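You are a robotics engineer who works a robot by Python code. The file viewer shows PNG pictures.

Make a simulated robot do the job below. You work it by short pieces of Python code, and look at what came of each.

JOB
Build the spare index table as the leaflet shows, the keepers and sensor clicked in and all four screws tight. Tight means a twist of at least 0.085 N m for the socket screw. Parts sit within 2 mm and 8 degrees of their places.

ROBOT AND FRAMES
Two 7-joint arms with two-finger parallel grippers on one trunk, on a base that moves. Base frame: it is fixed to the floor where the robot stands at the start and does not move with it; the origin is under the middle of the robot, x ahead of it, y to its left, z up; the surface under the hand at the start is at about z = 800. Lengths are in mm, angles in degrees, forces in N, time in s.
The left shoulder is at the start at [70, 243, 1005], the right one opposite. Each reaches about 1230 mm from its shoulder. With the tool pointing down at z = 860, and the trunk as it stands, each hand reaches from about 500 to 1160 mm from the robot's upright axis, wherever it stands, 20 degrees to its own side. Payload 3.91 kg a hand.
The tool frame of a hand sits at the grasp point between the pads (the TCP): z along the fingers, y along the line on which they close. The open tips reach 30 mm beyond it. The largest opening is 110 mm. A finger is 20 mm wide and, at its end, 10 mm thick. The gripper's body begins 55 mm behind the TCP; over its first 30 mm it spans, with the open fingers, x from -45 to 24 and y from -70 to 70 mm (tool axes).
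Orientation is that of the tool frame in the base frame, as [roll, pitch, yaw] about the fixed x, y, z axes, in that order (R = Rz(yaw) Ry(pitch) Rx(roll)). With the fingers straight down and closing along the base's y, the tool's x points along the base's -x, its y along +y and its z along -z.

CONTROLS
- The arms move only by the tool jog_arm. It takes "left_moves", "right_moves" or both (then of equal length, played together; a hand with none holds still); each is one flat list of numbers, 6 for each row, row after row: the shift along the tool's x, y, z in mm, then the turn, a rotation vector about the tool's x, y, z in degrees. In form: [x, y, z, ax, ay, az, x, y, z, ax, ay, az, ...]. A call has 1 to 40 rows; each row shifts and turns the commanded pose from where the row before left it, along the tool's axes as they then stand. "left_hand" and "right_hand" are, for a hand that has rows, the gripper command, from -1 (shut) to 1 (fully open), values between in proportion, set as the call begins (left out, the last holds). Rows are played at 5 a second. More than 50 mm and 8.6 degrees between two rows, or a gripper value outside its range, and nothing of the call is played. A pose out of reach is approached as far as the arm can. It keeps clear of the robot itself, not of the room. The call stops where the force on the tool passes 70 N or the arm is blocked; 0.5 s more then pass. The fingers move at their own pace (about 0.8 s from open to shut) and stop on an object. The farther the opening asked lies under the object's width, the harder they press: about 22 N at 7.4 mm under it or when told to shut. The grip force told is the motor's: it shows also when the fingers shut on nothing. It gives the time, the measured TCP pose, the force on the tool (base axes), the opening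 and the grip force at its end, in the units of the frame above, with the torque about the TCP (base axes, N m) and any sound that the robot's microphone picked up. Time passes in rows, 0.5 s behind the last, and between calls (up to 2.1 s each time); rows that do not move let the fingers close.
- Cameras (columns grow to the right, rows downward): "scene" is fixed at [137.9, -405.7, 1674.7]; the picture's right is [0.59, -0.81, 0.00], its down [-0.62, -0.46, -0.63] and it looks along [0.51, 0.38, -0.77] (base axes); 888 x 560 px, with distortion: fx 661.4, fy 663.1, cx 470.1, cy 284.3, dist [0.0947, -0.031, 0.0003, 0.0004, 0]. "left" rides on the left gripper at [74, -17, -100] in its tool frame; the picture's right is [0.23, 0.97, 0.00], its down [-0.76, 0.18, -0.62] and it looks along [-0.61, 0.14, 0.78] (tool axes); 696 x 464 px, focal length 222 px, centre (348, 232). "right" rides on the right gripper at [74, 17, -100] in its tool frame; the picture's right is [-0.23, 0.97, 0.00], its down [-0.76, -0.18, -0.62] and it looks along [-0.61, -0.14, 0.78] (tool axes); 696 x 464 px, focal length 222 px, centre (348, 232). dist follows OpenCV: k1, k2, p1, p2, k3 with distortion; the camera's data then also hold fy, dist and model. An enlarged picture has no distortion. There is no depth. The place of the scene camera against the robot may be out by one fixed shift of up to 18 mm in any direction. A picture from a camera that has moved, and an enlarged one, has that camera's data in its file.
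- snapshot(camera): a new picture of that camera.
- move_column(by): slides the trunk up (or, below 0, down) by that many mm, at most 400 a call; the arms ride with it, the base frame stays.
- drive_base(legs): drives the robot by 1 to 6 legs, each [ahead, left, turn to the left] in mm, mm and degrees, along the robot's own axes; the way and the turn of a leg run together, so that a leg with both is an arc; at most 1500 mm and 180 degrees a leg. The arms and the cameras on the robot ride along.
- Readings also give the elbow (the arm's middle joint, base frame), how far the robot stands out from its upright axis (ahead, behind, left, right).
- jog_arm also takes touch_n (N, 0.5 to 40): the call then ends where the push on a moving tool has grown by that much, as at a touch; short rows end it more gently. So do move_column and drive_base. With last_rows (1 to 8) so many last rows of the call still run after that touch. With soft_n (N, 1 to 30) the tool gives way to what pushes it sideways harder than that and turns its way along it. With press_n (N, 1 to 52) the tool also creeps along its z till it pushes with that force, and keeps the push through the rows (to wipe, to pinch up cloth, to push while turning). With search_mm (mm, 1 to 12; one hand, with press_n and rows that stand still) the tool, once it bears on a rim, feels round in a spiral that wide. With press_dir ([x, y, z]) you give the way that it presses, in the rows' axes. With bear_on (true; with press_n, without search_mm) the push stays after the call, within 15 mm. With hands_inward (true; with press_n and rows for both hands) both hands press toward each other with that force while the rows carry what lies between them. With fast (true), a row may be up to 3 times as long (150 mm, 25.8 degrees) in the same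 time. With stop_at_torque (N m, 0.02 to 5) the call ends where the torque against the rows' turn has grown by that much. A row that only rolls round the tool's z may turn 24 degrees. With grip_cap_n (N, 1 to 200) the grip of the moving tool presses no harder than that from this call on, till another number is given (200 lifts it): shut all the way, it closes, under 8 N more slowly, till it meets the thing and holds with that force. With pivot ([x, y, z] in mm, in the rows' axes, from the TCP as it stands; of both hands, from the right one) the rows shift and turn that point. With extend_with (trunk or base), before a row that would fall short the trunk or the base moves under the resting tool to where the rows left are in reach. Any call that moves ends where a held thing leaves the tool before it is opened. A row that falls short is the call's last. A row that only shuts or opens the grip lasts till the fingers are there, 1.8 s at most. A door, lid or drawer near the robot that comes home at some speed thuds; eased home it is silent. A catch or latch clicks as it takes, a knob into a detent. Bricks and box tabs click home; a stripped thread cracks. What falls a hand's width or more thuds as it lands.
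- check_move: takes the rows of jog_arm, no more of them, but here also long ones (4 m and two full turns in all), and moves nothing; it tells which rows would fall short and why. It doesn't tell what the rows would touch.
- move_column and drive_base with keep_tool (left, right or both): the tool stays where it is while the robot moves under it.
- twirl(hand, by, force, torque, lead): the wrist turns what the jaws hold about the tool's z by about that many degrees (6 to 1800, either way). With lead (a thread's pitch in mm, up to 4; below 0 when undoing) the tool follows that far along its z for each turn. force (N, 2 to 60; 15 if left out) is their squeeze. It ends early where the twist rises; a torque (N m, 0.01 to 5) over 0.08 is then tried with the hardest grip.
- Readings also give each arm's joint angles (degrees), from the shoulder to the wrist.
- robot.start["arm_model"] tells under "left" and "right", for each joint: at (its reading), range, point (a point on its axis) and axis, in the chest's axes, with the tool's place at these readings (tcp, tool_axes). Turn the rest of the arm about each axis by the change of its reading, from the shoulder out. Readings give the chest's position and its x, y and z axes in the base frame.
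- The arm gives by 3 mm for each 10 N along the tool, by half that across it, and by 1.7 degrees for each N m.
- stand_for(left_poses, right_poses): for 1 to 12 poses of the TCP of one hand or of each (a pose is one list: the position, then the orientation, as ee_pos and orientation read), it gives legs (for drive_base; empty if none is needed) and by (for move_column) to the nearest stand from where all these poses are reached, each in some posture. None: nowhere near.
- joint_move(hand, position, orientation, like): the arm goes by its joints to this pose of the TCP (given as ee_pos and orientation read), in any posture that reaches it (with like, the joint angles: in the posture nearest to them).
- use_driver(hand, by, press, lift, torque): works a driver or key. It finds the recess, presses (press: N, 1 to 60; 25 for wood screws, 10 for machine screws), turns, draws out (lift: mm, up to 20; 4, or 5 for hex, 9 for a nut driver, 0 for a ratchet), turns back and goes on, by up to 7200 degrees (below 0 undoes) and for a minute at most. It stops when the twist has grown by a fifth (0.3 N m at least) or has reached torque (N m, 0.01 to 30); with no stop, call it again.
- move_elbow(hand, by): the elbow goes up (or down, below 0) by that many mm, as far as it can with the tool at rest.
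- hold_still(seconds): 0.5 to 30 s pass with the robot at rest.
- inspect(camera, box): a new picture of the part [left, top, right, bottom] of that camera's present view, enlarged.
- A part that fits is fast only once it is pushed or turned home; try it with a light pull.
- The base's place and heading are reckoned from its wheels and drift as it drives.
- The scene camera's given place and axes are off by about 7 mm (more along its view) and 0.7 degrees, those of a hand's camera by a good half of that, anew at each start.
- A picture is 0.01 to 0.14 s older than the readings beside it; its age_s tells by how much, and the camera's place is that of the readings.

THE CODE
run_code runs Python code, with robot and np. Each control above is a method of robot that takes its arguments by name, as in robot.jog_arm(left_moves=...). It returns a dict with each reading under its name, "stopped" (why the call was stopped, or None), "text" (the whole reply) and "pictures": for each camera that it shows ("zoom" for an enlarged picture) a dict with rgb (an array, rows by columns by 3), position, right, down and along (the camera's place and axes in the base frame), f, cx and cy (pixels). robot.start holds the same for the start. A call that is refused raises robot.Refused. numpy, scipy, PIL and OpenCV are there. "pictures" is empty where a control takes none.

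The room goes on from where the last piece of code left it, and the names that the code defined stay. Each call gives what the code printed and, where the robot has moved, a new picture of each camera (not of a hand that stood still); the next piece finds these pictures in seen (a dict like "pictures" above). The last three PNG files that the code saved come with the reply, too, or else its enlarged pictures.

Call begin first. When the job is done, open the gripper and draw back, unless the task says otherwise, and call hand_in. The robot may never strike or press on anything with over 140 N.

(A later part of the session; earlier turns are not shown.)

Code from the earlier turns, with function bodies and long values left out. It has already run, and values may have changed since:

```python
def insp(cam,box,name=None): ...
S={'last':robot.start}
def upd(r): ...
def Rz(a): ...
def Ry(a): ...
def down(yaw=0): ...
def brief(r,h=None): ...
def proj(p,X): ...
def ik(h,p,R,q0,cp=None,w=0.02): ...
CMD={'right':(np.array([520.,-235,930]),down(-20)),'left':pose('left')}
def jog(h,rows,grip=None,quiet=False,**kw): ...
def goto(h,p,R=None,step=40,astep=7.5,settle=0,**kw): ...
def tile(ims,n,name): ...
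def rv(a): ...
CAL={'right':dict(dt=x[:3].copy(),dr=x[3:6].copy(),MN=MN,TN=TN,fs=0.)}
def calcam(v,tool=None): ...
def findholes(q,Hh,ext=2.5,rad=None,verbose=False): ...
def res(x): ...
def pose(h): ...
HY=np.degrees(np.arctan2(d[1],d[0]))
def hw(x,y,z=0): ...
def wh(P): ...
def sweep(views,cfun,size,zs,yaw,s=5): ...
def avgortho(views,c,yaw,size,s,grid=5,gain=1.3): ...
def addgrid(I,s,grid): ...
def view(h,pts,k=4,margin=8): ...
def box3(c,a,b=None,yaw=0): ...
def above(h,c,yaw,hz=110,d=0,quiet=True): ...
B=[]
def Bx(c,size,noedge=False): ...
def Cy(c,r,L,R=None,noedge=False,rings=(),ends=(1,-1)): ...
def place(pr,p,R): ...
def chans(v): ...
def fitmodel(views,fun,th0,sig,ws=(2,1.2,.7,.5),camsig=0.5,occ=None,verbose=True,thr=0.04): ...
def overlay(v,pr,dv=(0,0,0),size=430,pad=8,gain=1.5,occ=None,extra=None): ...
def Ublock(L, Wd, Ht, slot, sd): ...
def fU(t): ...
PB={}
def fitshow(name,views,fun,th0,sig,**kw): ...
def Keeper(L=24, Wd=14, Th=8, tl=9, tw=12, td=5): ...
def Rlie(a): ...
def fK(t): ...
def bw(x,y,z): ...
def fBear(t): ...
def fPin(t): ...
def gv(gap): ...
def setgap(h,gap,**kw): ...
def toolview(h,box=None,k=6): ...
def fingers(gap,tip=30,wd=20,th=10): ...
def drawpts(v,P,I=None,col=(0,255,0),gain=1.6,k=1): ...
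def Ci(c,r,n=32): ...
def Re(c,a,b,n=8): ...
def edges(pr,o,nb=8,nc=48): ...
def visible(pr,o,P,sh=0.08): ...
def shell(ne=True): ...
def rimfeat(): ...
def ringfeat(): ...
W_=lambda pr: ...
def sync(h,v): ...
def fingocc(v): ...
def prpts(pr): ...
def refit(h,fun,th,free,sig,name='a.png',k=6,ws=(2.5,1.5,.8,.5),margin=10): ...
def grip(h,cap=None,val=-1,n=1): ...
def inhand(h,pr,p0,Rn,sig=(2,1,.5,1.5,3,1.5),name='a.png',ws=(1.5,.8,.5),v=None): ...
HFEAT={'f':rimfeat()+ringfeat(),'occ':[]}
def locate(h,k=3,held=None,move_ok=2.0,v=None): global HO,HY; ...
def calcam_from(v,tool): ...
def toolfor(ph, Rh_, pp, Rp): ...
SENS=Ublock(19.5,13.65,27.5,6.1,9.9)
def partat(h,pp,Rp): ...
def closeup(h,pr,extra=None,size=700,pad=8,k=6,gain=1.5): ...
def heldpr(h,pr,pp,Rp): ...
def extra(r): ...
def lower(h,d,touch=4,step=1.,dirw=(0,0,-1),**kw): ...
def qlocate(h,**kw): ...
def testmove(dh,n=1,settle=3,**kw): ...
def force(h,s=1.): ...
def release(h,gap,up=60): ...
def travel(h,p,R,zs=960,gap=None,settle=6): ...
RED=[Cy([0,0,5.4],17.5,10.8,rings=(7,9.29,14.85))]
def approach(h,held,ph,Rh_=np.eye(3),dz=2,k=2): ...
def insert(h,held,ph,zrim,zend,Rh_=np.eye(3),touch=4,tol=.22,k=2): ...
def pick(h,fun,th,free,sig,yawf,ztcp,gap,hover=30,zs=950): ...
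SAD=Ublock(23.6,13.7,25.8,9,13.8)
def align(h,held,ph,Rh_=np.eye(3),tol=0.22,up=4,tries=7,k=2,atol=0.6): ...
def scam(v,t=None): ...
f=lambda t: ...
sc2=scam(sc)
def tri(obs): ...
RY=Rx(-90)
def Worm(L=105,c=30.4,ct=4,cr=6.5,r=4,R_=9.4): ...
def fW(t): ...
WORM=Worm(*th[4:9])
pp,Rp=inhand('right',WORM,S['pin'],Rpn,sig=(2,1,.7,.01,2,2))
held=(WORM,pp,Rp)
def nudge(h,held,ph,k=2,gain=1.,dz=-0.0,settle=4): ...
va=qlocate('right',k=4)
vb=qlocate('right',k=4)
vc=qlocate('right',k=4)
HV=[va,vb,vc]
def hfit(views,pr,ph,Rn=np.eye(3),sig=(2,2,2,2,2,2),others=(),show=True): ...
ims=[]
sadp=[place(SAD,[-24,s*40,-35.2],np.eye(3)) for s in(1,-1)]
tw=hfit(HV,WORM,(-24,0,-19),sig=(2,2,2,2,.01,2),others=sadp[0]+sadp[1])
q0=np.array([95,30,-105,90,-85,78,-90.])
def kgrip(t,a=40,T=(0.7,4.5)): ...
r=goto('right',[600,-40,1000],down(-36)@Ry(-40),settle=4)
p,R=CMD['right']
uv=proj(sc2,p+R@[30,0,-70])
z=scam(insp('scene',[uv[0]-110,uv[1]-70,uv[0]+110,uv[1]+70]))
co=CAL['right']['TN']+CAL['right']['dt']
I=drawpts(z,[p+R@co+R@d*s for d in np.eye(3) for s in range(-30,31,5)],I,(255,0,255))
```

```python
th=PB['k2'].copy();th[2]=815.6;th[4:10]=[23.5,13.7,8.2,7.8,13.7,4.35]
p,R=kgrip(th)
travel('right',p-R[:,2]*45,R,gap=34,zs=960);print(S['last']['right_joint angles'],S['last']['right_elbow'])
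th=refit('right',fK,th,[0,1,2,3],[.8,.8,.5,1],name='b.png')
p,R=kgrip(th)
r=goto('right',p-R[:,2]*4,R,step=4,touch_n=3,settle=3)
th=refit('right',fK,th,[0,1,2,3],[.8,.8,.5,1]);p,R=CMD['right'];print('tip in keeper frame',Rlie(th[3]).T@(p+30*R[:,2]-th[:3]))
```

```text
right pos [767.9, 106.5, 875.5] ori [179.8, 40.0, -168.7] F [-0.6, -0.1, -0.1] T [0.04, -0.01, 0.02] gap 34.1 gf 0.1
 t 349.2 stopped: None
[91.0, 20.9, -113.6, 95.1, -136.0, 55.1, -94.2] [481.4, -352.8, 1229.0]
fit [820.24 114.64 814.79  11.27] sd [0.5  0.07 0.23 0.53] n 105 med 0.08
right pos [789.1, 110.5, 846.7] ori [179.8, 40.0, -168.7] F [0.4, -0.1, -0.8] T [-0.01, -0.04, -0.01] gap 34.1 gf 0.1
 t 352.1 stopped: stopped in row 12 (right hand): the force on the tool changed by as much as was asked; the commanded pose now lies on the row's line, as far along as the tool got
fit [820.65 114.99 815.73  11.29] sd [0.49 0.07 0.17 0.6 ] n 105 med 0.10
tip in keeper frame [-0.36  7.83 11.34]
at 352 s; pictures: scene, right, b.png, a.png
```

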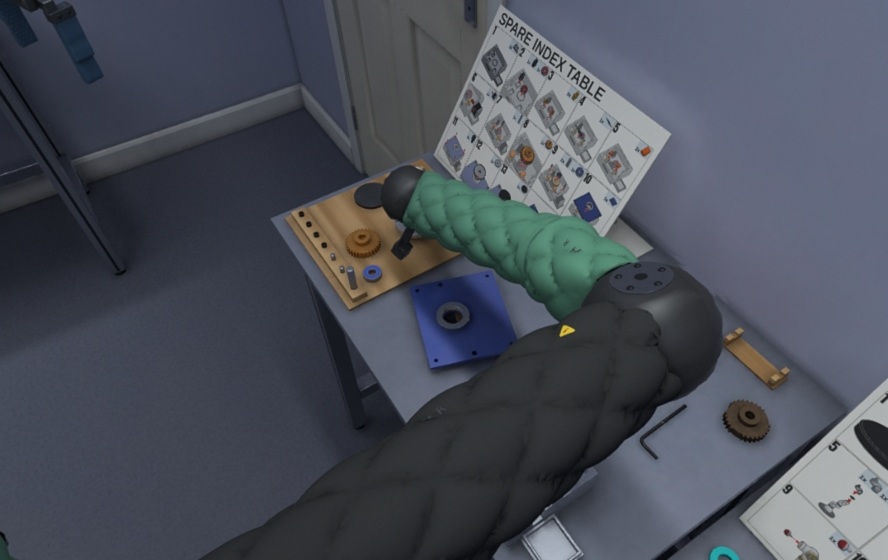

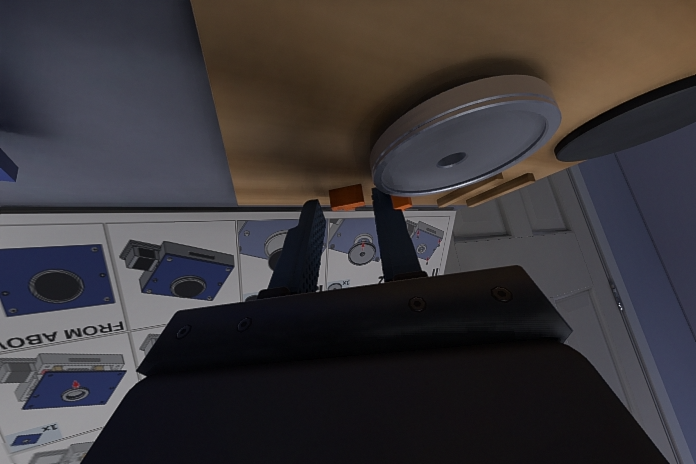

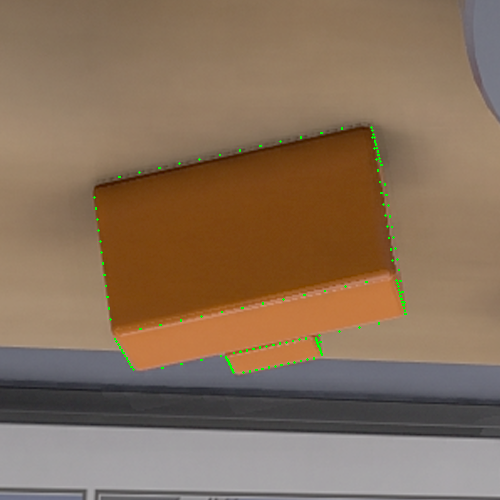

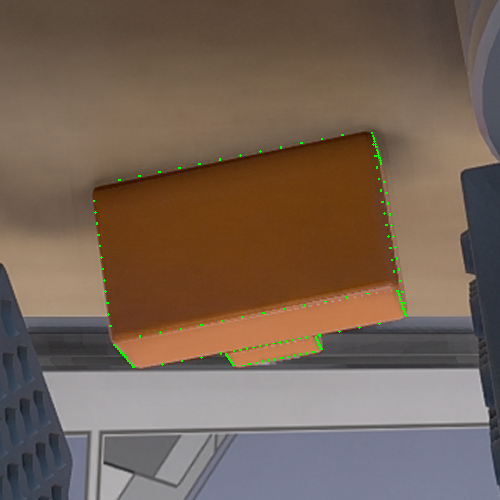

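```python
p,R=kgrip(th)
r=goto('right',p,R,step=1,touch_n=3.5,settle=2)
th=refit('right',fK,th,[0,1,2,3],[.5,.5,.5,1]);p,R=CMD['right'];print('tip in keeper frame',Rlie(th[3]).T@(p+30*R[:,2]-th[:3]))
```

```text
right pos [796.7, 111.6, 838.6] ori [179.8, 40.0, -168.7] F [0.0, -0.1, -0.1] T [0.0, -0.02, 0.0] gap 34.1 gf 0.1
 t 354.6 stopped: None
fit [820.51 114.82 815.39  11.37] sd [0.39 0.07 0.13 0.59] n 105 med 0.12
tip in keeper frame [-0.24  0.39  3.85]
at 355 s; pictures: scene, right, a.png
```

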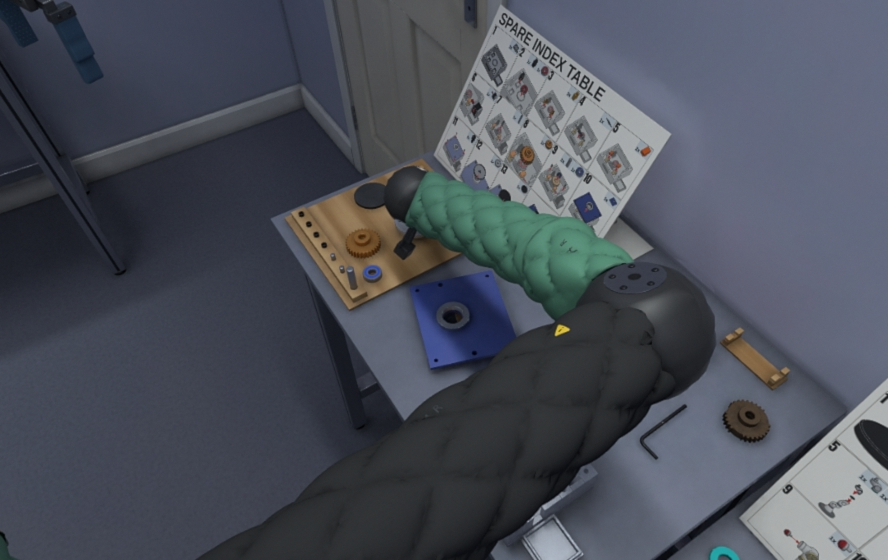

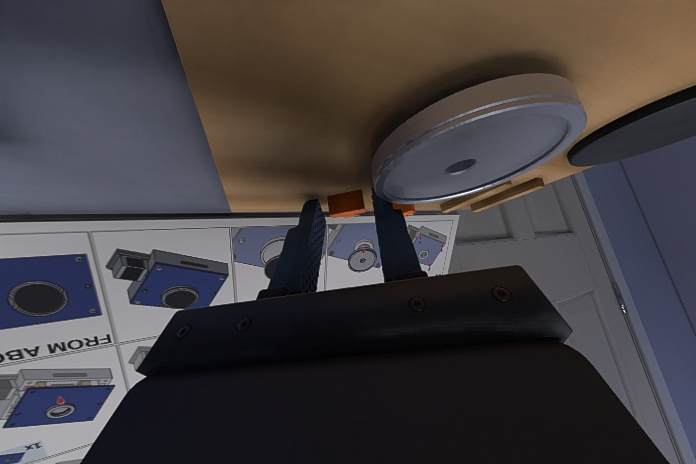

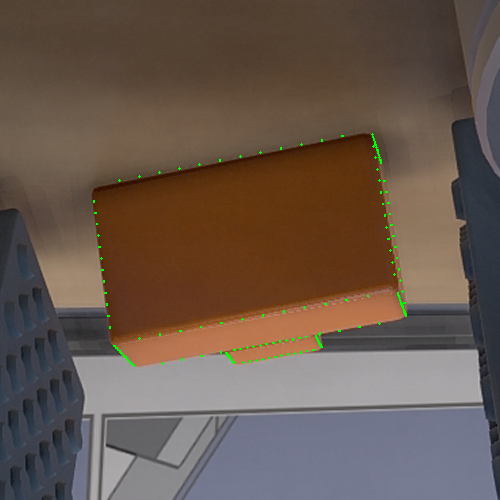

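```python
KEEP=Keeper(23.5,13.7,8.2,7.8,13.7,4.35)
jog('right',[[0,0,-.8,0,0,0],[0]*6],quiet=True)
p,R=CMD['right'];pp=R.T@(th[:3]-p);Rp=R.T@Rlie(th[3]);print(pp,Rp)
r=grip('right');r=goto('right',CMD['right'][0]+[0,0,20],step=4,quiet=True)
pp,Rp=inhand('right',KEEP,[pp[0],.35,pp[2]],Rp,sig=(.7,1,.7,1,3,1))
r=goto('right',[750,90,940],step=20,quiet=True)
def setdownpose(spot,yw,pp,Rp):
    Rk=Rz(yw)@np.array([[0,1,0],[-1,0,0],[0,0,1.]])
    best=None
    for s in(0,180):
        R=Rk@Rz(s)@Rp.T;c=(R[:,2]@(down(yw)@Ry(50))[:,2])
        if best is None or c>best[0]:best=(c,R,Rk@Rz(s))
    return np.array(spot)-best[1]@pp,best[1],best[2]
spot=np.array([722,104,808.7+4.4]);p,R,Rk=setdownpose(spot,-111,pp,Rp);print(p,R[:,2],R[:,0])
r=goto('right',[735,95,930],down(-50),quiet=True);r=goto('right',p+[0,0,70],R,quiet=True);print(r['right_joint angles'],r['right_elbow'],r['stopped'])
r=goto('right',p+[0,0,12],R,step=5,touch_n=5,settle=5)
```

```text
[-2.7  -0.24 33.57] [[-0.   -0.64  0.77]
 [-1.    0.    0.  ]
 [-0.   -0.77 -0.64]]
right pos [796.8, 112.1, 840.6] ori [179.9, 39.9, -168.7] F [-0.4, -0.1, 0.6] T [-0.02, 0.02, 0.02] gap 23.1 gf 21.7
 t 355.7 stopped: None
fit [-2.44  0.3  33.78  0.21 -0.8  -0.14] sd [0.34 0.14 0.53 0.89 0.73 0.69] n 57 med 0.06
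[712.74  81.15 836.32] [ 0.28  0.72 -0.63] [0.23 0.59 0.78]
[70.5, 36.5, -85.4, 99.7, -100.2, 34.7, -9.3] [389.5, -483.6, 1080.8] None
right pos [712.6, 82.8, 849.3] ori [179.2, -50.8, 69.1] F [0.1, -0.5, 0.0] T [0.0, 0.0, -0.01] gap 23.1 gf 22.3
 t 367.0 stopped: None
at 367 s; pictures: scene, right, a.png
```

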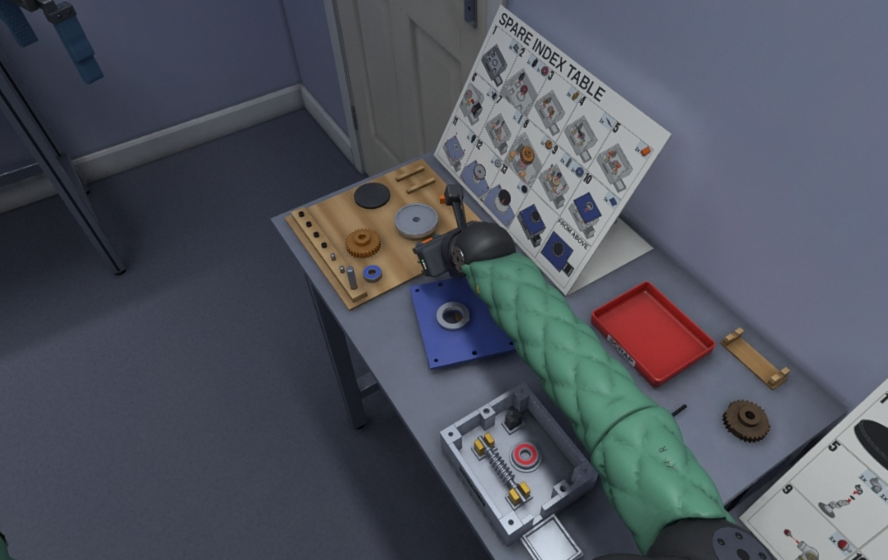

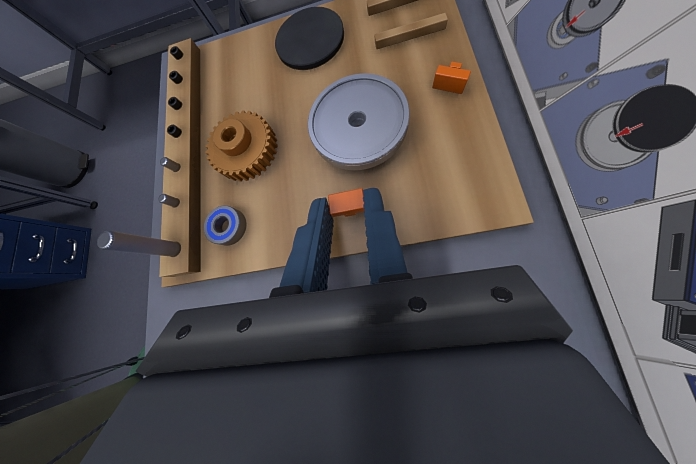

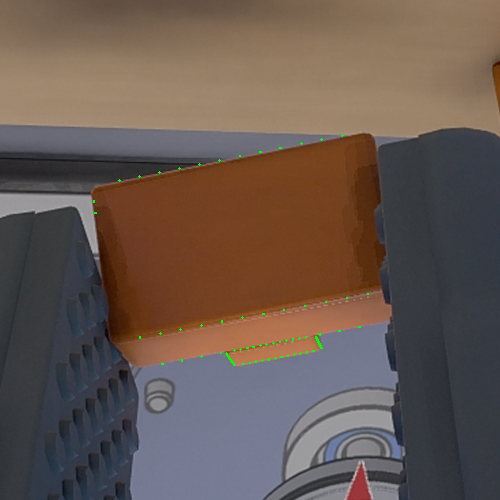

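```python
r=lower('right',15,3,step=.8);p,R=CMD['right'];kp=p+R@pp;print('keeper at',kp)
if r['stopped'] and abs(kp[2]-813.1)<2.5:
    r=setgap('right',33);extra(r)
    r=jog('right',[[0,0,-3,0,0,0]]*4+[[0,0,-12,0,0,0]]*3+[[0]*6]*3,quiet=True);extra(r)
    def fKs(t): return place(KEEP,t[:3],Rz(t[3]))
    ths=refit('right',fKs,np.r_[kp[:2],813.1,-21],[0,1,3],[2,2,5],name='b.png')
```

```text
right pos [712.3, 82.7, 835.2] ori [179.2, -50.8, 69.1] F [0.2, -0.2, 0.2] T [-0.02, 0.01, 0.01] gap 23.1 gf 21.8
 t 371.4 stopped: stopped in row 19 (right hand): the force on the tool changed by as much as was asked; the commanded pose now lies on the row's line, as far along as the tool got
  >> stopped in row 19 (right hand): the force on the tool changed by as much as was asked; the commanded pose now lies on the row's line, as far along as the tool got
keeper at [722.84 104.28 812.19]
right pos [712.7, 82.9, 835.6] ori [179.3, -50.7, 69.1] F [-0.5, -0.2, -0.6] T [0.0, 0.0, 0.01] gap 33.0 gf 0.2
 t 371.9 stopped: None
fit [722.64 103.96 -20.78] sd [0.05 0.07 0.44] n 105 med 0.11
at 374 s; pictures: scene, right, b.png
```

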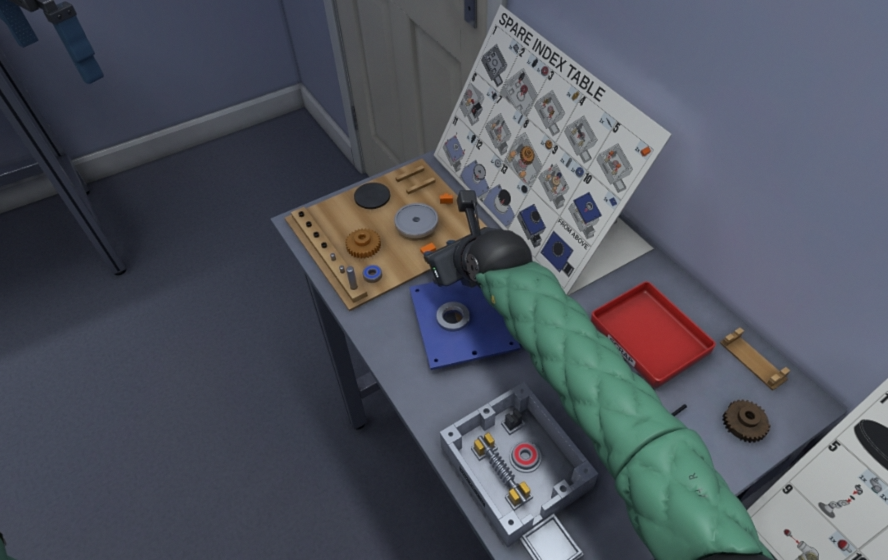

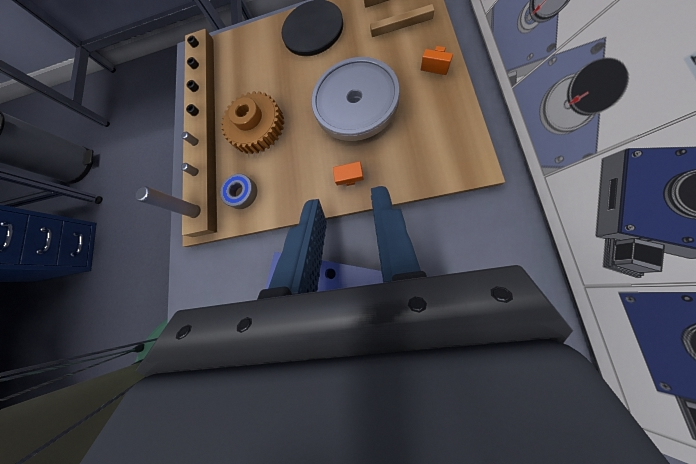

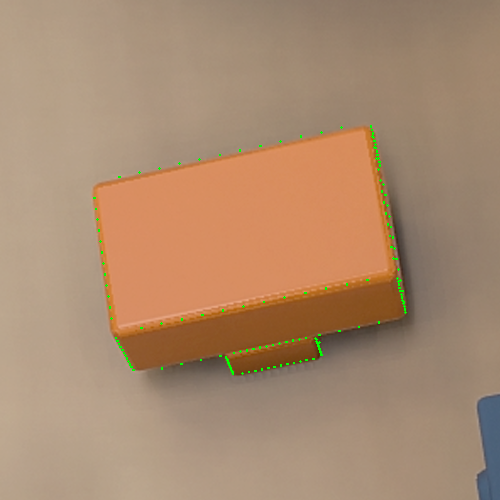

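```python
r=goto('right',CMD['right'][0]+[0,0,40],quiet=True)
ths,ok=pick('right',fKs,ths,[0,1,2,3],[.6,.6,.5,3],lambda t:t[3]-90,844.8,33,zs=900)
Rpn=down(-90).T
if ok and np.abs(S['pin'][:2]).max()<2:
    r=grip('right');travel('right',hw(-24,40,45),down(HY-90),zs=930)
    pp,Rp=inhand('right',KEEP,[S['pin'][0],.35,S['pin'][2]],Rpn,sig=(1.5,1,.2,.3,1,.3));held=(KEEP,pp,Rp)
    locate('right',held=held);print(partat('right',pp,Rp));tile([S['ih'],S['hv']],2,'a.png');print(S['last']['right_joint angles'],S['last']['right_elbow'])
```

```text
right pos [721.6, 104.6, 874.7] ori [-179.8, -0.1, 69.1] F [-0.4, -0.5, -0.1] T [0.01, 0.02, 0.0] gap 33.0 gf 0.1
 t 377.9 stopped: None
fit [722.73 104.74 813.06 -21.14] sd [0.11 0.16 0.4  0.54] n 105 med 0.12
right pos [720.9, 105.8, 844.3] ori [-179.8, -0.1, 69.1] F [0.9, 0.4, 1.4] T [-0.01, -0.02, -0.01] gap 33.0 gf 0.1
 t 379.7 stopped: None
fit [722.64 104.72 813.39 -21.87] sd [0.12 0.19 0.35 0.52] n 105 med 0.11
in tool [-0.14  0.42 31.63]
right pos [720.7, 105.9, 844.5] ori [179.8, 0.2, 69.0] F [-0.4, -0.7, 0.1] T [0.05, -0.01, 0.0] gap 22.9 gf 22.1
 t 380.3 stopped: None
right pos [479.1, -180.3, 892.2] ori [179.8, 0.2, 69.0] F [0.0, 0.6, -1.5] T [0.01, -0.01, 0.04] gap 22.9 gf 22.2
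 t 386.2 stopped: None
fit [-0.22  0.39 31.64  0.    0.11  0.  ] sd [0.14 0.11 0.2  0.29 0.73 0.29] n 56 med 0.11
housing seen at offset [-0.16 -0.89  0.45] yaw -0.08 sd [0.06 0.06 0.13 0.05]
(array([-24.35,  41.09,  12.74]), array([-0.08, -0.14,  0.07]))
[85.0, 57.6, -102.5, 127.2, -103.0, 78.5, 2.3] [278.7, -628.6, 1195.9]
at 386 s; pictures: scene, right, a.png
```

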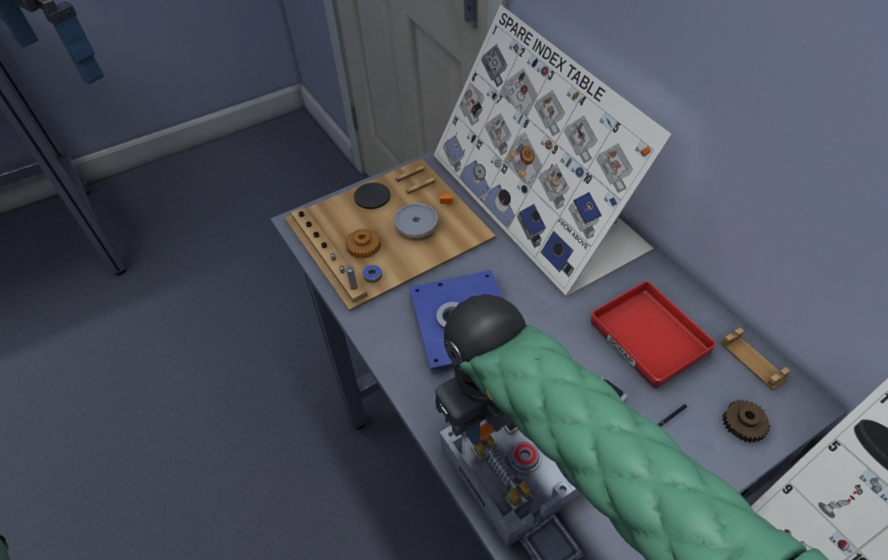

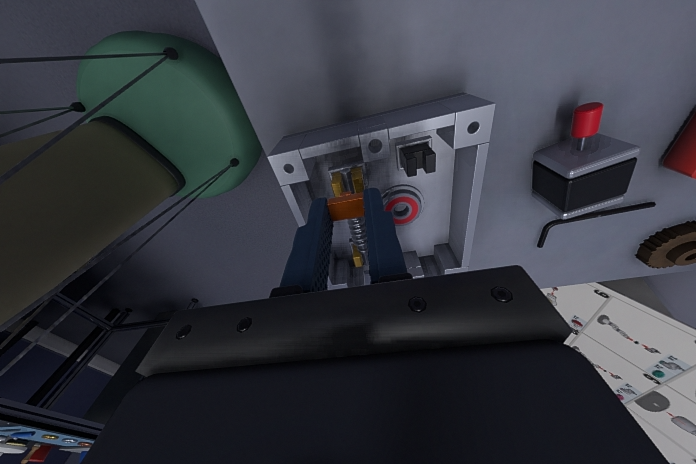

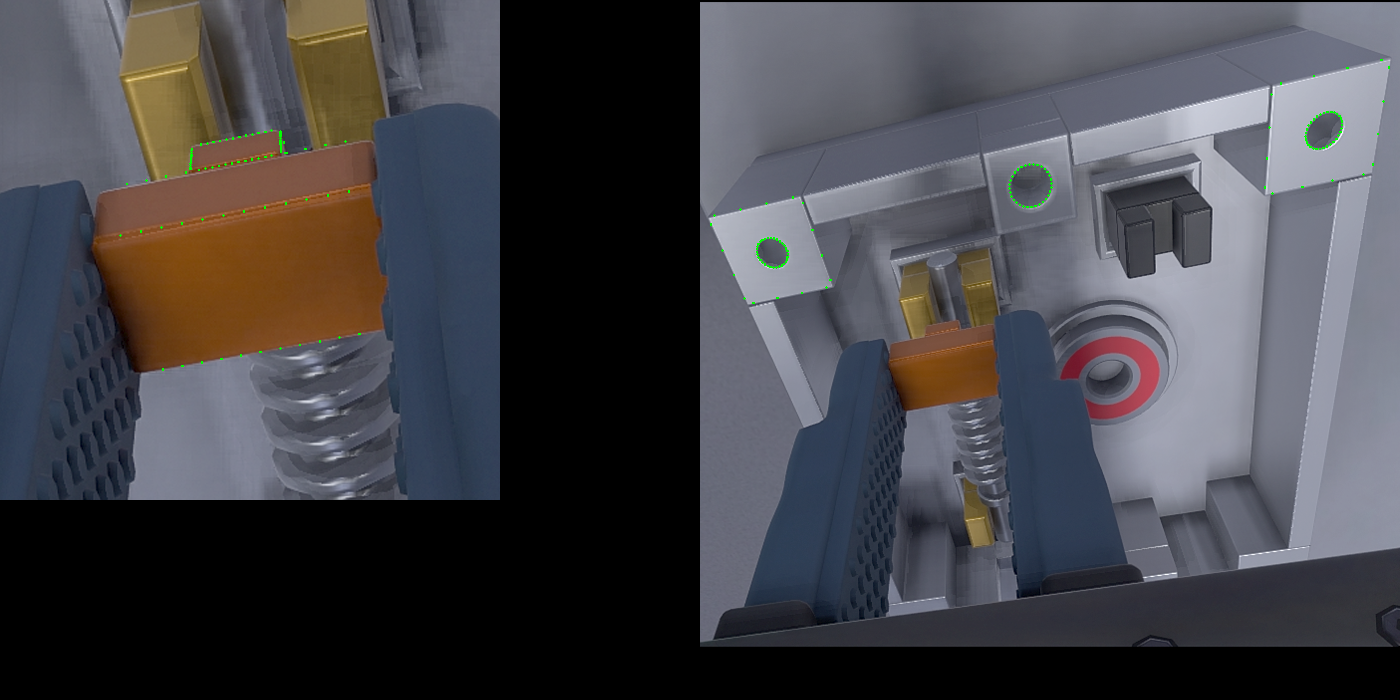

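```python
def insert(h,held,ph,zrim,zend,Rh_=np.eye(3),touch=4,tol=(.3,.3),k=2,tries=6,clear=1.7,over=1.5):
    pr,pp,Rp=held;tg=(ph[0],ph[1],zrim+clear)
    if not approach(h,held,tg,Rh_,k=k): return False
    align(h,held,tg,Rh_,tries=1,k=k)
    for i in range(tries):
        e=partat(h,pp,Rp)[0]-tg
        if (np.abs(e[:2])<tol).all():break
        nudge(h,held,tg,k=k,gain=.8,dz=-e[2]*.5)
    r=lower(h,partat(h,pp,Rp)[0][2]-zend+over,touch);qlocate(h,held=held,k=k);a=partat(h,pp,Rp);print('  end',a);return a[0][2]<zend+.9
Rp=Rpn.copy();held=(KEEP,pp,Rp)
ok=insert('right',held,(-24.2,40.2),-5.3,-9.7,tol=(.3,.5),k=3,touch=5);print(ok)
closeup('right',heldpr('right',*held),pad=12).save('a.png')
```

```text
at (array([-24.15,  39.94,  -1.93]), array([-0.26, -0.15,  0.05]))
  align 0 [ 0.05 -0.26  1.67] [-0.26 -0.15  0.05]
  align 1 [ 0.24 -0.    0.19] [-0.15 -0.2   0.08]
right pos [479.4, -180.1, 869.2] ori [179.9, 0.2, 68.9] F [-1.3, 0.8, 1.5] T [0.01, 0.0, 0.0] gap 22.9 gf 21.8
 t 391.8 stopped: stopped in row 8 (right hand): the force on the tool changed by as much as was asked; the commanded pose now lies on the row's line, as far along as the tool got
  >> heard: snap | stopped in row 8 (right hand): the force on the tool changed by as much as was asked; the commanded pose now lies on the row's line, as far along as the tool got
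  end (array([-23.91,  40.15,  -9.81]), array([-0.17, -0.1 ,  0.06]))
True
at 392 s; pictures: scene, right, a.png
```

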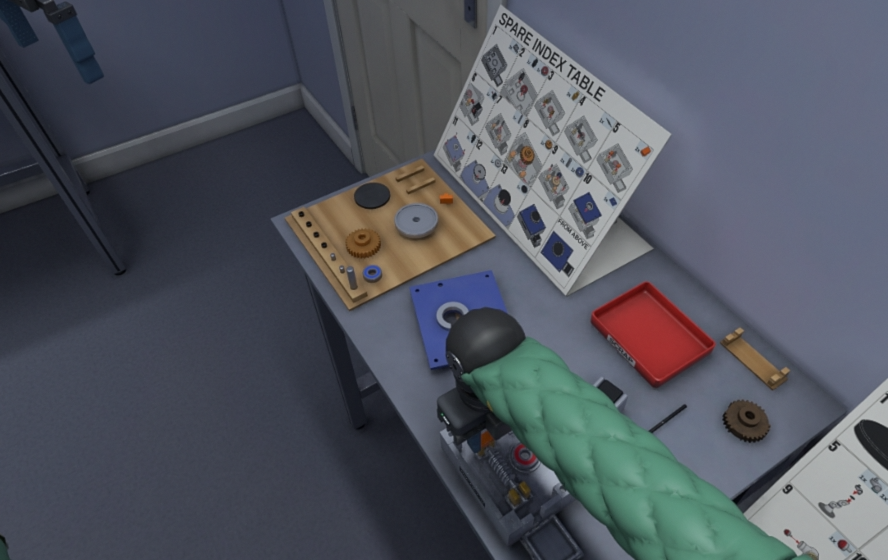

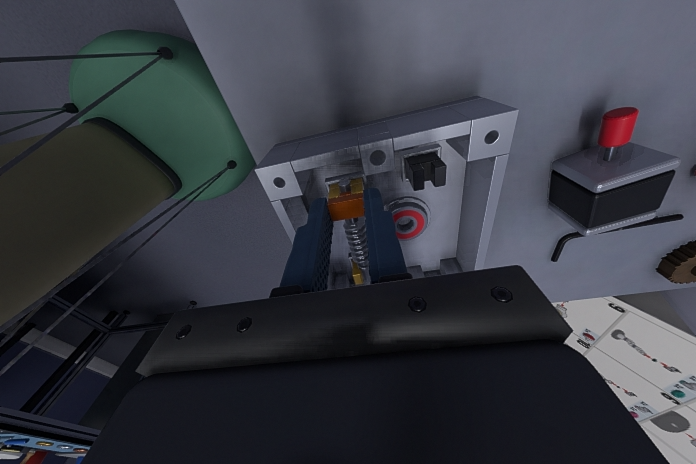

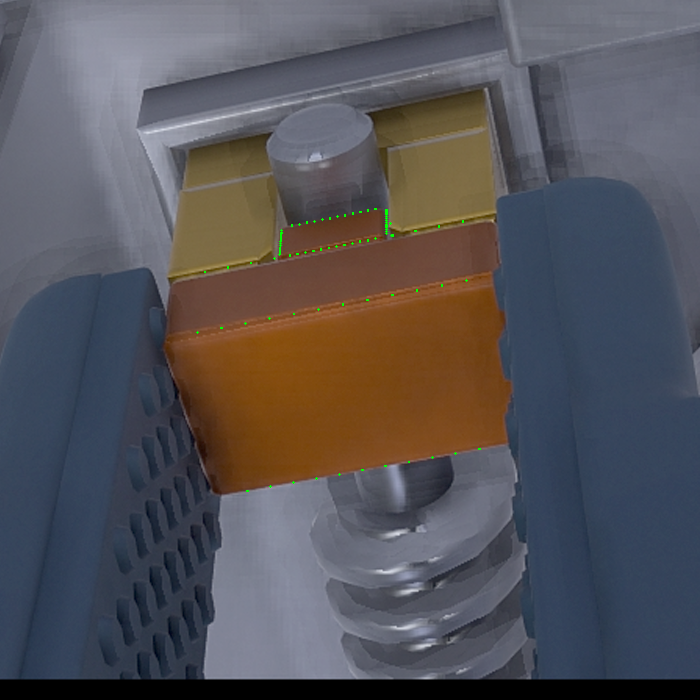

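```python
r=jog('right',[[0,0,.5,0,0,0]]*5,quiet=True);extra(r);force('right');r=jog('right',[[0,0,-1,0,0,0]]*2,quiet=True);release('right',30)
HFEAT['occ']+=[Bx([-24,40,-5.7],[24,14,8],True),Cy([-24,0,-19],9,104,RY,noedge=True)]
travel('right',[770,160,930],down(-21),gap=90,zs=960)
v=view('right',box3([763,165,825],45),6)
def fPl(t): return [Cy([t[0],t[1],t[2]-3],t[3],6,rings=(t[4],t[5]),ends=(1,))]
ims=[];a=fitshow('plat0',B[:3],fPl,[763,165,826,36,33,7],[3,3,2,2,2,1],ws=(4,3,2,1,.5));b=fitshow('plat',[v],fPl,a,[3,3,.01,.01,.01,.01],ws=(4,3,2,1,.5),camsig=.001)
tile(ims,4,'b.png')
th=PB['k1'].copy();th[2]=815.6;th[4:10]=[23.5,13.7,8.2,7.8,13.7,4.35]
p,R=kgrip(th)
travel('right',p-R[:,2]*45,R,gap=34,zs=930);print(S['last']['right_joint angles'],S['last']['right_elbow'])
th=refit('right',fK,th,[0,1,2,3],[.8,.8,.5,1],name='a.png')
```

```text
F [-1.0, 0.1, 6.9] T [-0.03, 0.04, 0.04]
right pos [479.5, -180.2, 868.9] ori [179.8, 0.1, 68.8] F [-0.7, 0.3, -0.4] T [0.03, 0.04, 0.0] gap 29.9 gf 0.2
 t 395.3 stopped: None
right pos [771.1, 158.7, 930.1] ori [-179.8, 0.1, 158.7] F [-0.4, 0.2, -0.5] T [0.02, 0.02, -0.02] gap 90.4 gf 0.0
 t 402.8 stopped: None
plat0 fit [763.87 163.28 825.43  38.23  33.92   6.74] sd [0.35 0.3  0.82 0.15 0.13 0.05] n 463 med 0.15
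plat fit [761.38 163.46 825.43  38.23  33.92   6.74] sd [0.06 0.06 0.01 0.01 0.01 0.01] n 154 med 0.19
right pos [802.8, 123.6, 875.3] ori [-180.0, 40.0, -142.3] F [-0.4, -0.4, 0.8] T [-0.03, -0.03, 0.0] gap 34.1 gf 0.1
 t 406.7 stopped: None
[82.5, 24.1, -100.8, 88.3, -123.8, 42.4, -137.3] [462.7, -380.6, 1152.6]
fit [842.02 158.3  815.22  37.94] sd [0.41 0.27 0.23 0.54] n 105 med 0.09
at 407 s; pictures: scene, right, b.png, a.png
```

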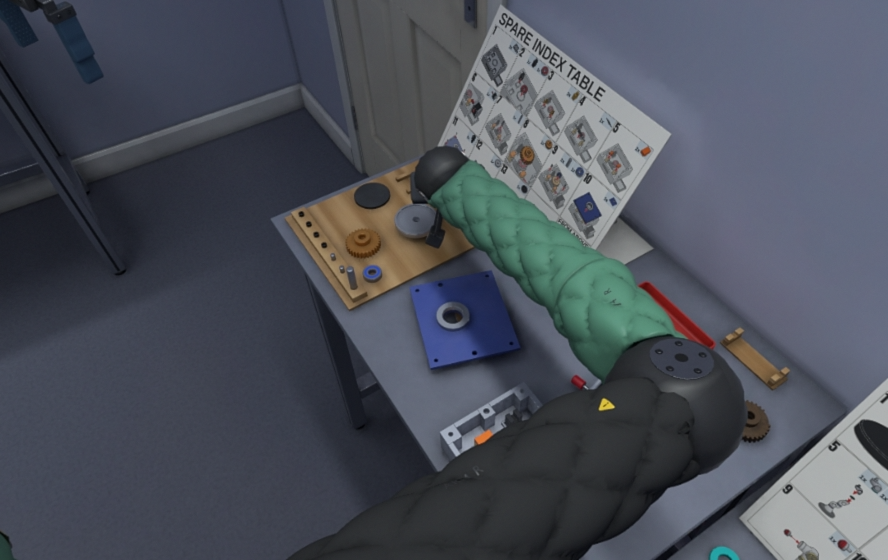

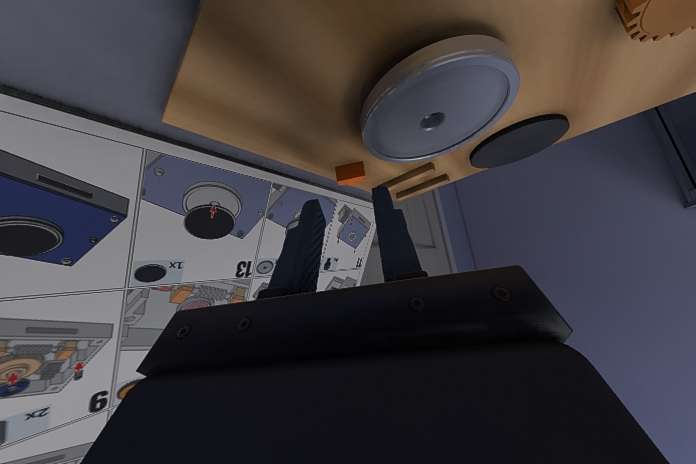

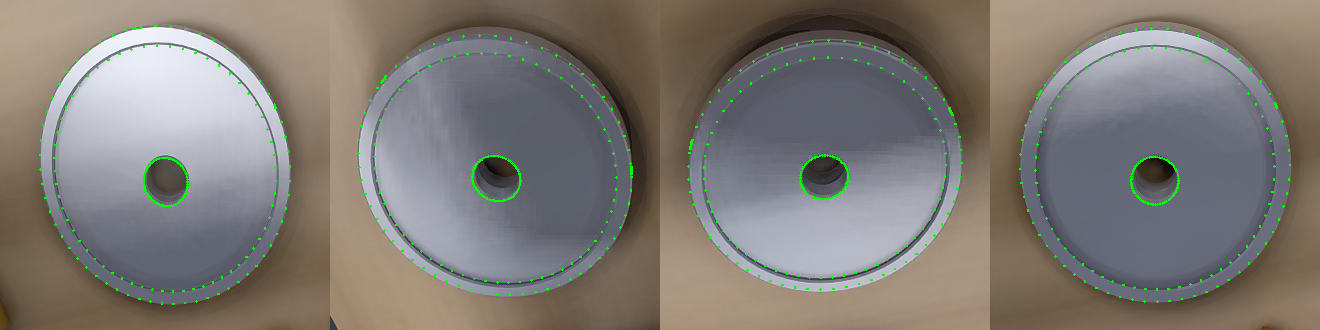

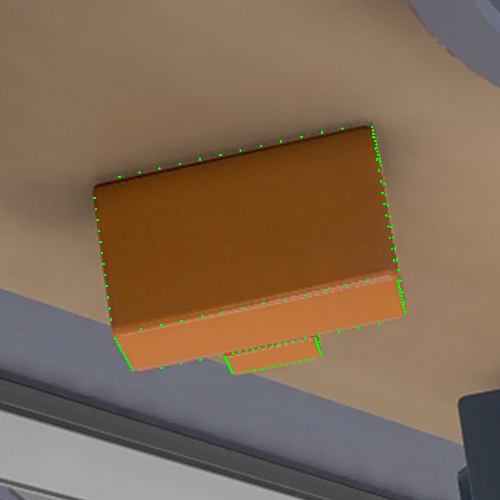

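```python
p,R=kgrip(th)
r=goto('right',p-R[:,2]*10,R,step=3,touch_n=4,settle=2,quiet=True);print(r['stopped'])
th=refit('right',fK,th,[0,1,2,3],[.5,.5,.5,1],name=None);p,R=kgrip(th)
r=goto('right',p,R,step=1,touch_n=3.5,settle=2)
th=refit('right',fK,th,[0,1,2,3],[.5,.5,.5,1]);p,R=CMD['right'];tk=Rlie(th[3]).T@(p+30*R[:,2]-th[:3]);print('tip in keeper frame',tk)
if abs(tk[0])<2 and -.5<tk[1]<2.5 and 3.7<tk[2]<6:
    pp=R.T@(th[:3]-p);Rp=R.T@Rlie(th[3])
    r=grip('right');r=goto('right',CMD['right'][0]+[0,0,20],step=4,quiet=True)
    pp,Rp=inhand('right',KEEP,[pp[0],.35,pp[2]],Rp,sig=(.7,1,.7,1,3,1))
    r=goto('right',[770,110,940],step=20,quiet=True)
    p,R,Rk=setdownpose(spot,-111,pp,Rp);print(p,R[:,2],R[:,0])
    r=goto('right',[735,95,930],down(-50),quiet=True);r=goto('right',p+[0,0,70],R,quiet=True);print(r['right_joint angles'],r['right_elbow'],r['stopped'])
    r=goto('right',p+[0,0,12],R,step=5,touch_n=5,settle=5)
```

```text
None
fit [842.39 157.55 814.95  37.9 ] sd [0.34 0.21 0.14 0.56] n 105 med 0.09
right pos [824.0, 143.6, 840.5] ori [-179.9, 39.8, -141.9] F [0.4, -0.7, 0.3] T [0.0, 0.0, -0.02] gap 34.1 gf 0.1
 t 412.5 stopped: None
fit [842.96 156.7  815.03  37.77] sd [0.34 0.21 0.13 0.55] n 105 med 0.09
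tip in keeper frame [-0.4   1.25  4.04]
right pos [823.9, 143.4, 840.1] ori [180.0, 40.4, -141.8] F [-0.1, -0.2, 0.4] T [-0.01, 0.02, -0.02] gap 23.0 gf 22.1
 t 413.2 stopped: None
fit [-2.67  0.29 33.51  0.25 -0.08 -0.26] sd [0.36 0.15 0.54 0.9  0.74 0.68] n 56 med 0.10
[712.86  81.75 836.59] [ 0.28  0.71 -0.64] [0.23 0.6  0.77]
[62.6, 35.3, -74.2, 99.8, -103.7, 42.7, -11.4] [375.7, -474.1, 1021.0] None
right pos [712.6, 83.1, 848.4] ori [179.7, -50.3, 68.9] F [0.6, -0.2, 0.3] T [0.05, -0.02, 0.02] gap 23.0 gf 21.9
 t 425.3 stopped: None
at 425 s; pictures: scene, right, a.png
```

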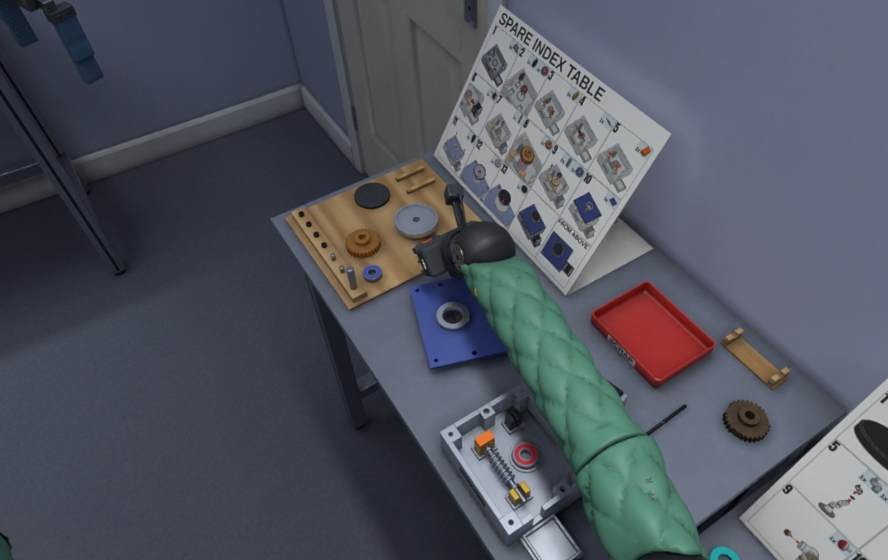

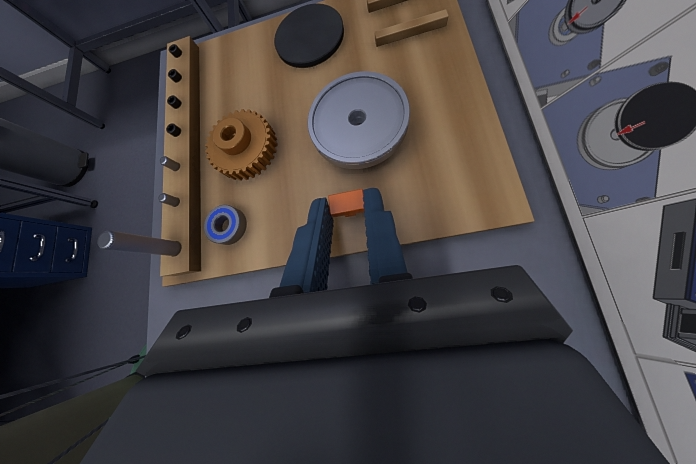

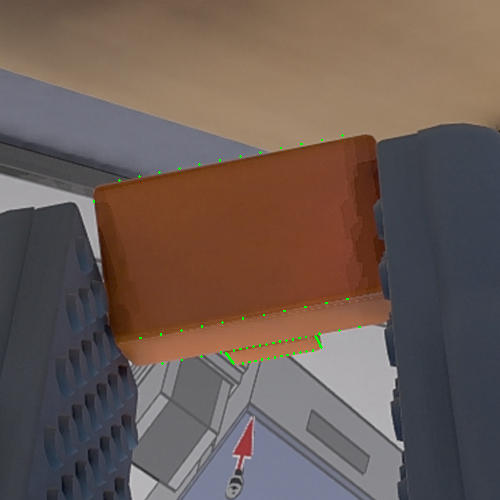

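```python
r=lower('right',16,3,step=.8);p,R=CMD['right'];kp=p+R@pp;print('keeper at',kp)
assert r['stopped'] and abs(kp[2]-813.1)<2.5
r=setgap('right',33);extra(r)
r=jog('right',[[0,0,-3,0,0,0]]*4+[[0,0,-12,0,0,0]]*3+[[0]*6]*3,quiet=True);extra(r)
ths=refit('right',fKs,np.r_[kp[:2],813.1,-21],[0,1,3],[2,2,5],name='b.png')
r=goto('right',CMD['right'][0]+[0,0,40],quiet=True)
ths,ok=pick('right',fKs,ths,[0,1,2,3],[.6,.6,.5,3],lambda t:t[3]-90,844.8,33,zs=900)
assert ok and np.abs(S['pin'][:2]).max()<2
r=grip('right');travel('right',hw(-24,-40,45),down(HY-90),zs=930)
pp,Rp=inhand('right',KEEP,[S['pin'][0],.35,S['pin'][2]],Rpn,sig=(1.5,1,.2,.3,1,.3));held=(KEEP,pp,Rp)
locate('right',held=held);print(partat('right',pp,Rp));tile([S['ih'],S['hv']],2,'a.png');print(S['last']['right_joint angles'],S['last']['right_elbow'])
```

```text
right pos [711.9, 83.7, 836.8] ori [179.7, -50.3, 68.9] F [0.1, 0.2, -0.6] T [0.01, 0.0, 0.04] gap 23.0 gf 21.9
 t 429.5 stopped: stopped in row 18 (right hand): the force on the tool changed by as much as was asked; the commanded pose now lies on the row's line, as far along as the tool got
  >> stopped in row 18 (right hand): the force on the tool changed by as much as was asked; the commanded pose now lies on the row's line, as far along as the tool got
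keeper at [722.04 104.84 813.57]
right pos [711.7, 83.5, 836.6] ori [179.3, -50.7, 69.1] F [-0.1, -1.0, 0.2] T [-0.01, 0.0, 0.03] gap 33.1 gf 0.0
 t 430.1 stopped: None
fit [721.64 104.3  -20.96] sd [0.05 0.07 0.44] n 105 med 0.09
right pos [721.0, 105.6, 875.5] ori [-180.0, 0.2, 68.9] F [0.0, 0.2, 0.4] T [0.0, -0.01, 0.0] gap 33.1 gf 0.0
 t 436.0 stopped: None
fit [722.31 104.66 813.15 -21.67] sd [0.11 0.17 0.41 0.53] n 105 med 0.11
right pos [721.0, 105.1, 845.3] ori [-180.0, 0.1, 68.4] F [-0.3, 0.5, -0.5] T [-0.03, -0.04, -0.02] gap 33.1 gf 0.1
 t 438.0 stopped: None
fit [722.29 105.55 813.15 -22.17] sd [0.12 0.18 0.36 0.53] n 105 med 0.12
in tool [ 1.22 -0.35 31.59]
right pos [722.1, 106.3, 844.5] ori [-179.9, 0.2, 68.4] F [0.4, -0.2, 1.2] T [-0.01, -0.02, -0.01] gap 23.1 gf 21.9
 t 438.8 stopped: None
right pos [450.9, -256.3, 892.8] ori [-180.0, 0.1, 68.8] F [0.0, -0.8, -0.4] T [-0.01, 0.0, -0.01] gap 23.1 gf 21.9
 t 445.3 stopped: None
fit [ 0.47  0.54 31.59  0.03  0.12 -0.02] sd [0.14 0.11 0.2  0.29 0.67 0.28] n 56 med 0.08
housing seen at offset [-0.45 -1.    0.06] yaw -0.02 sd [0.05 0.07 0.09 0.04]
(array([-23.45, -38.71,  13.52]), array([ 0.  ,  0.03, -0.13]))
[73.8, 68.0, -90.1, 130.2, -104.9, 82.4, -5.6] [188.1, -679.6, 1165.8]
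at 445 s; pictures: scene, right, b.png, a.png
```

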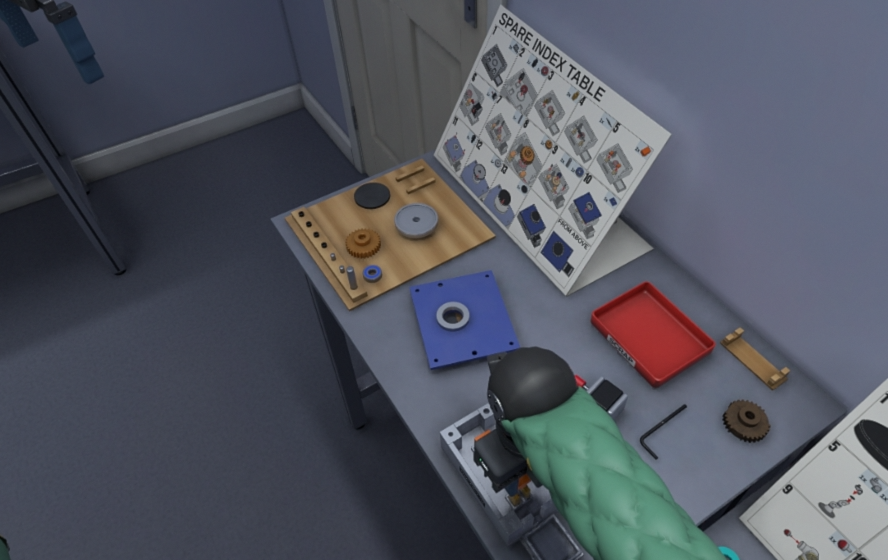

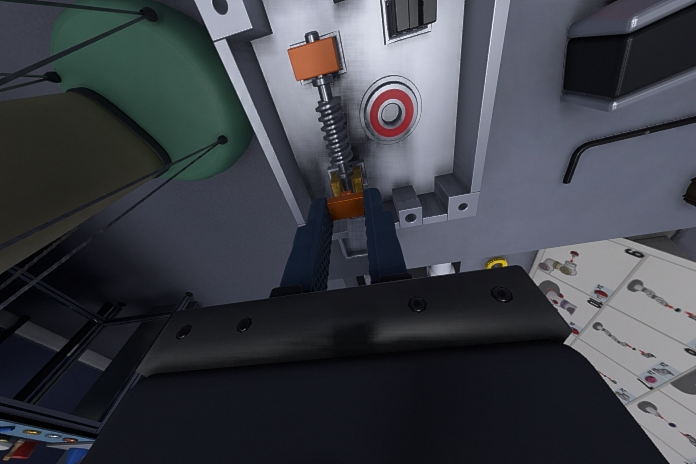

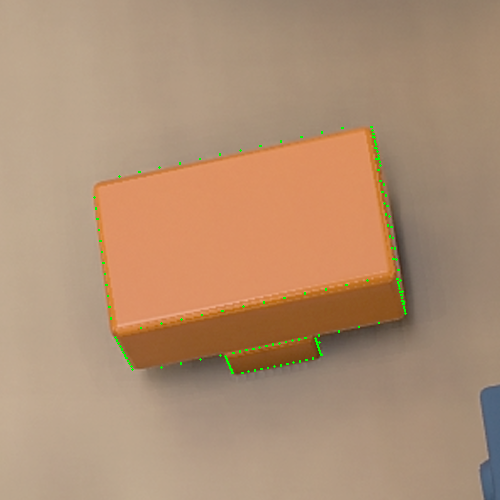

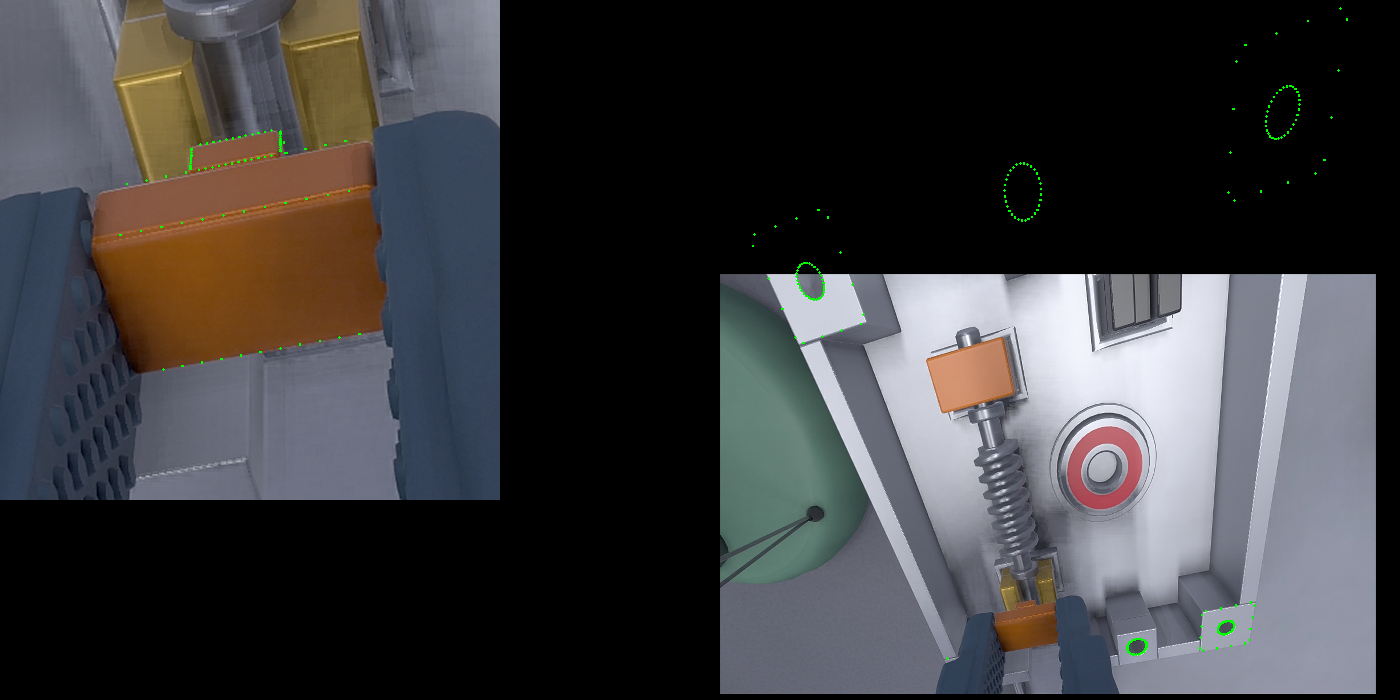

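```python
def wallfeat(): return [Re([s*66.5,0,0],6.45,115.4,16) for s in(-1,1)]
HFEAT['f']=rimfeat()+wallfeat()+[Ci([16.04,.34,-25.7],14.85),Ci([16.04,.34,-25.7],9.29)]
HFEAT['occ']=[a for a in HFEAT['occ'] if not(a['k']=='c' and abs(a['r']-17.6)<.01)]
qlocate('right',held=held,k=3);print(partat('right',pp,Rp))
Rp=Rpn.copy();held=(KEEP,pp,Rp)
ok=insert('right',held,(-24.05,-40.25),-5.3,-9.7,tol=(.3,.5),k=3,touch=5);print(ok)
closeup('right',heldpr('right',*held),pad=12).save('a.png')
```

```text
(array([-23.41, -38.75,  13.47]), array([ 0.01,  0.04, -0.14]))
  at (array([-24.07, -40.44,  -2.18]), array([-0.06, -0.02, -0.17]))
  align 0 [-0.02 -0.19  1.42] [-0.06 -0.02 -0.17]
  align 1 [ 0.2  -0.36 -0.13] [-0.05 -0.03 -0.17]
right pos [449.8, -256.2, 869.2] ori [179.9, 0.3, 68.9] F [1.0, -1.5, 2.5] T [-0.06, 0.02, 0.01] gap 23.1 gf 21.9
 t 450.7 stopped: None
  >> heard: snap
  end (array([-24.23, -39.86,  -9.89]), array([-0.22, -0.05, -0.16]))
True
at 451 s; pictures: scene, right, a.png
```

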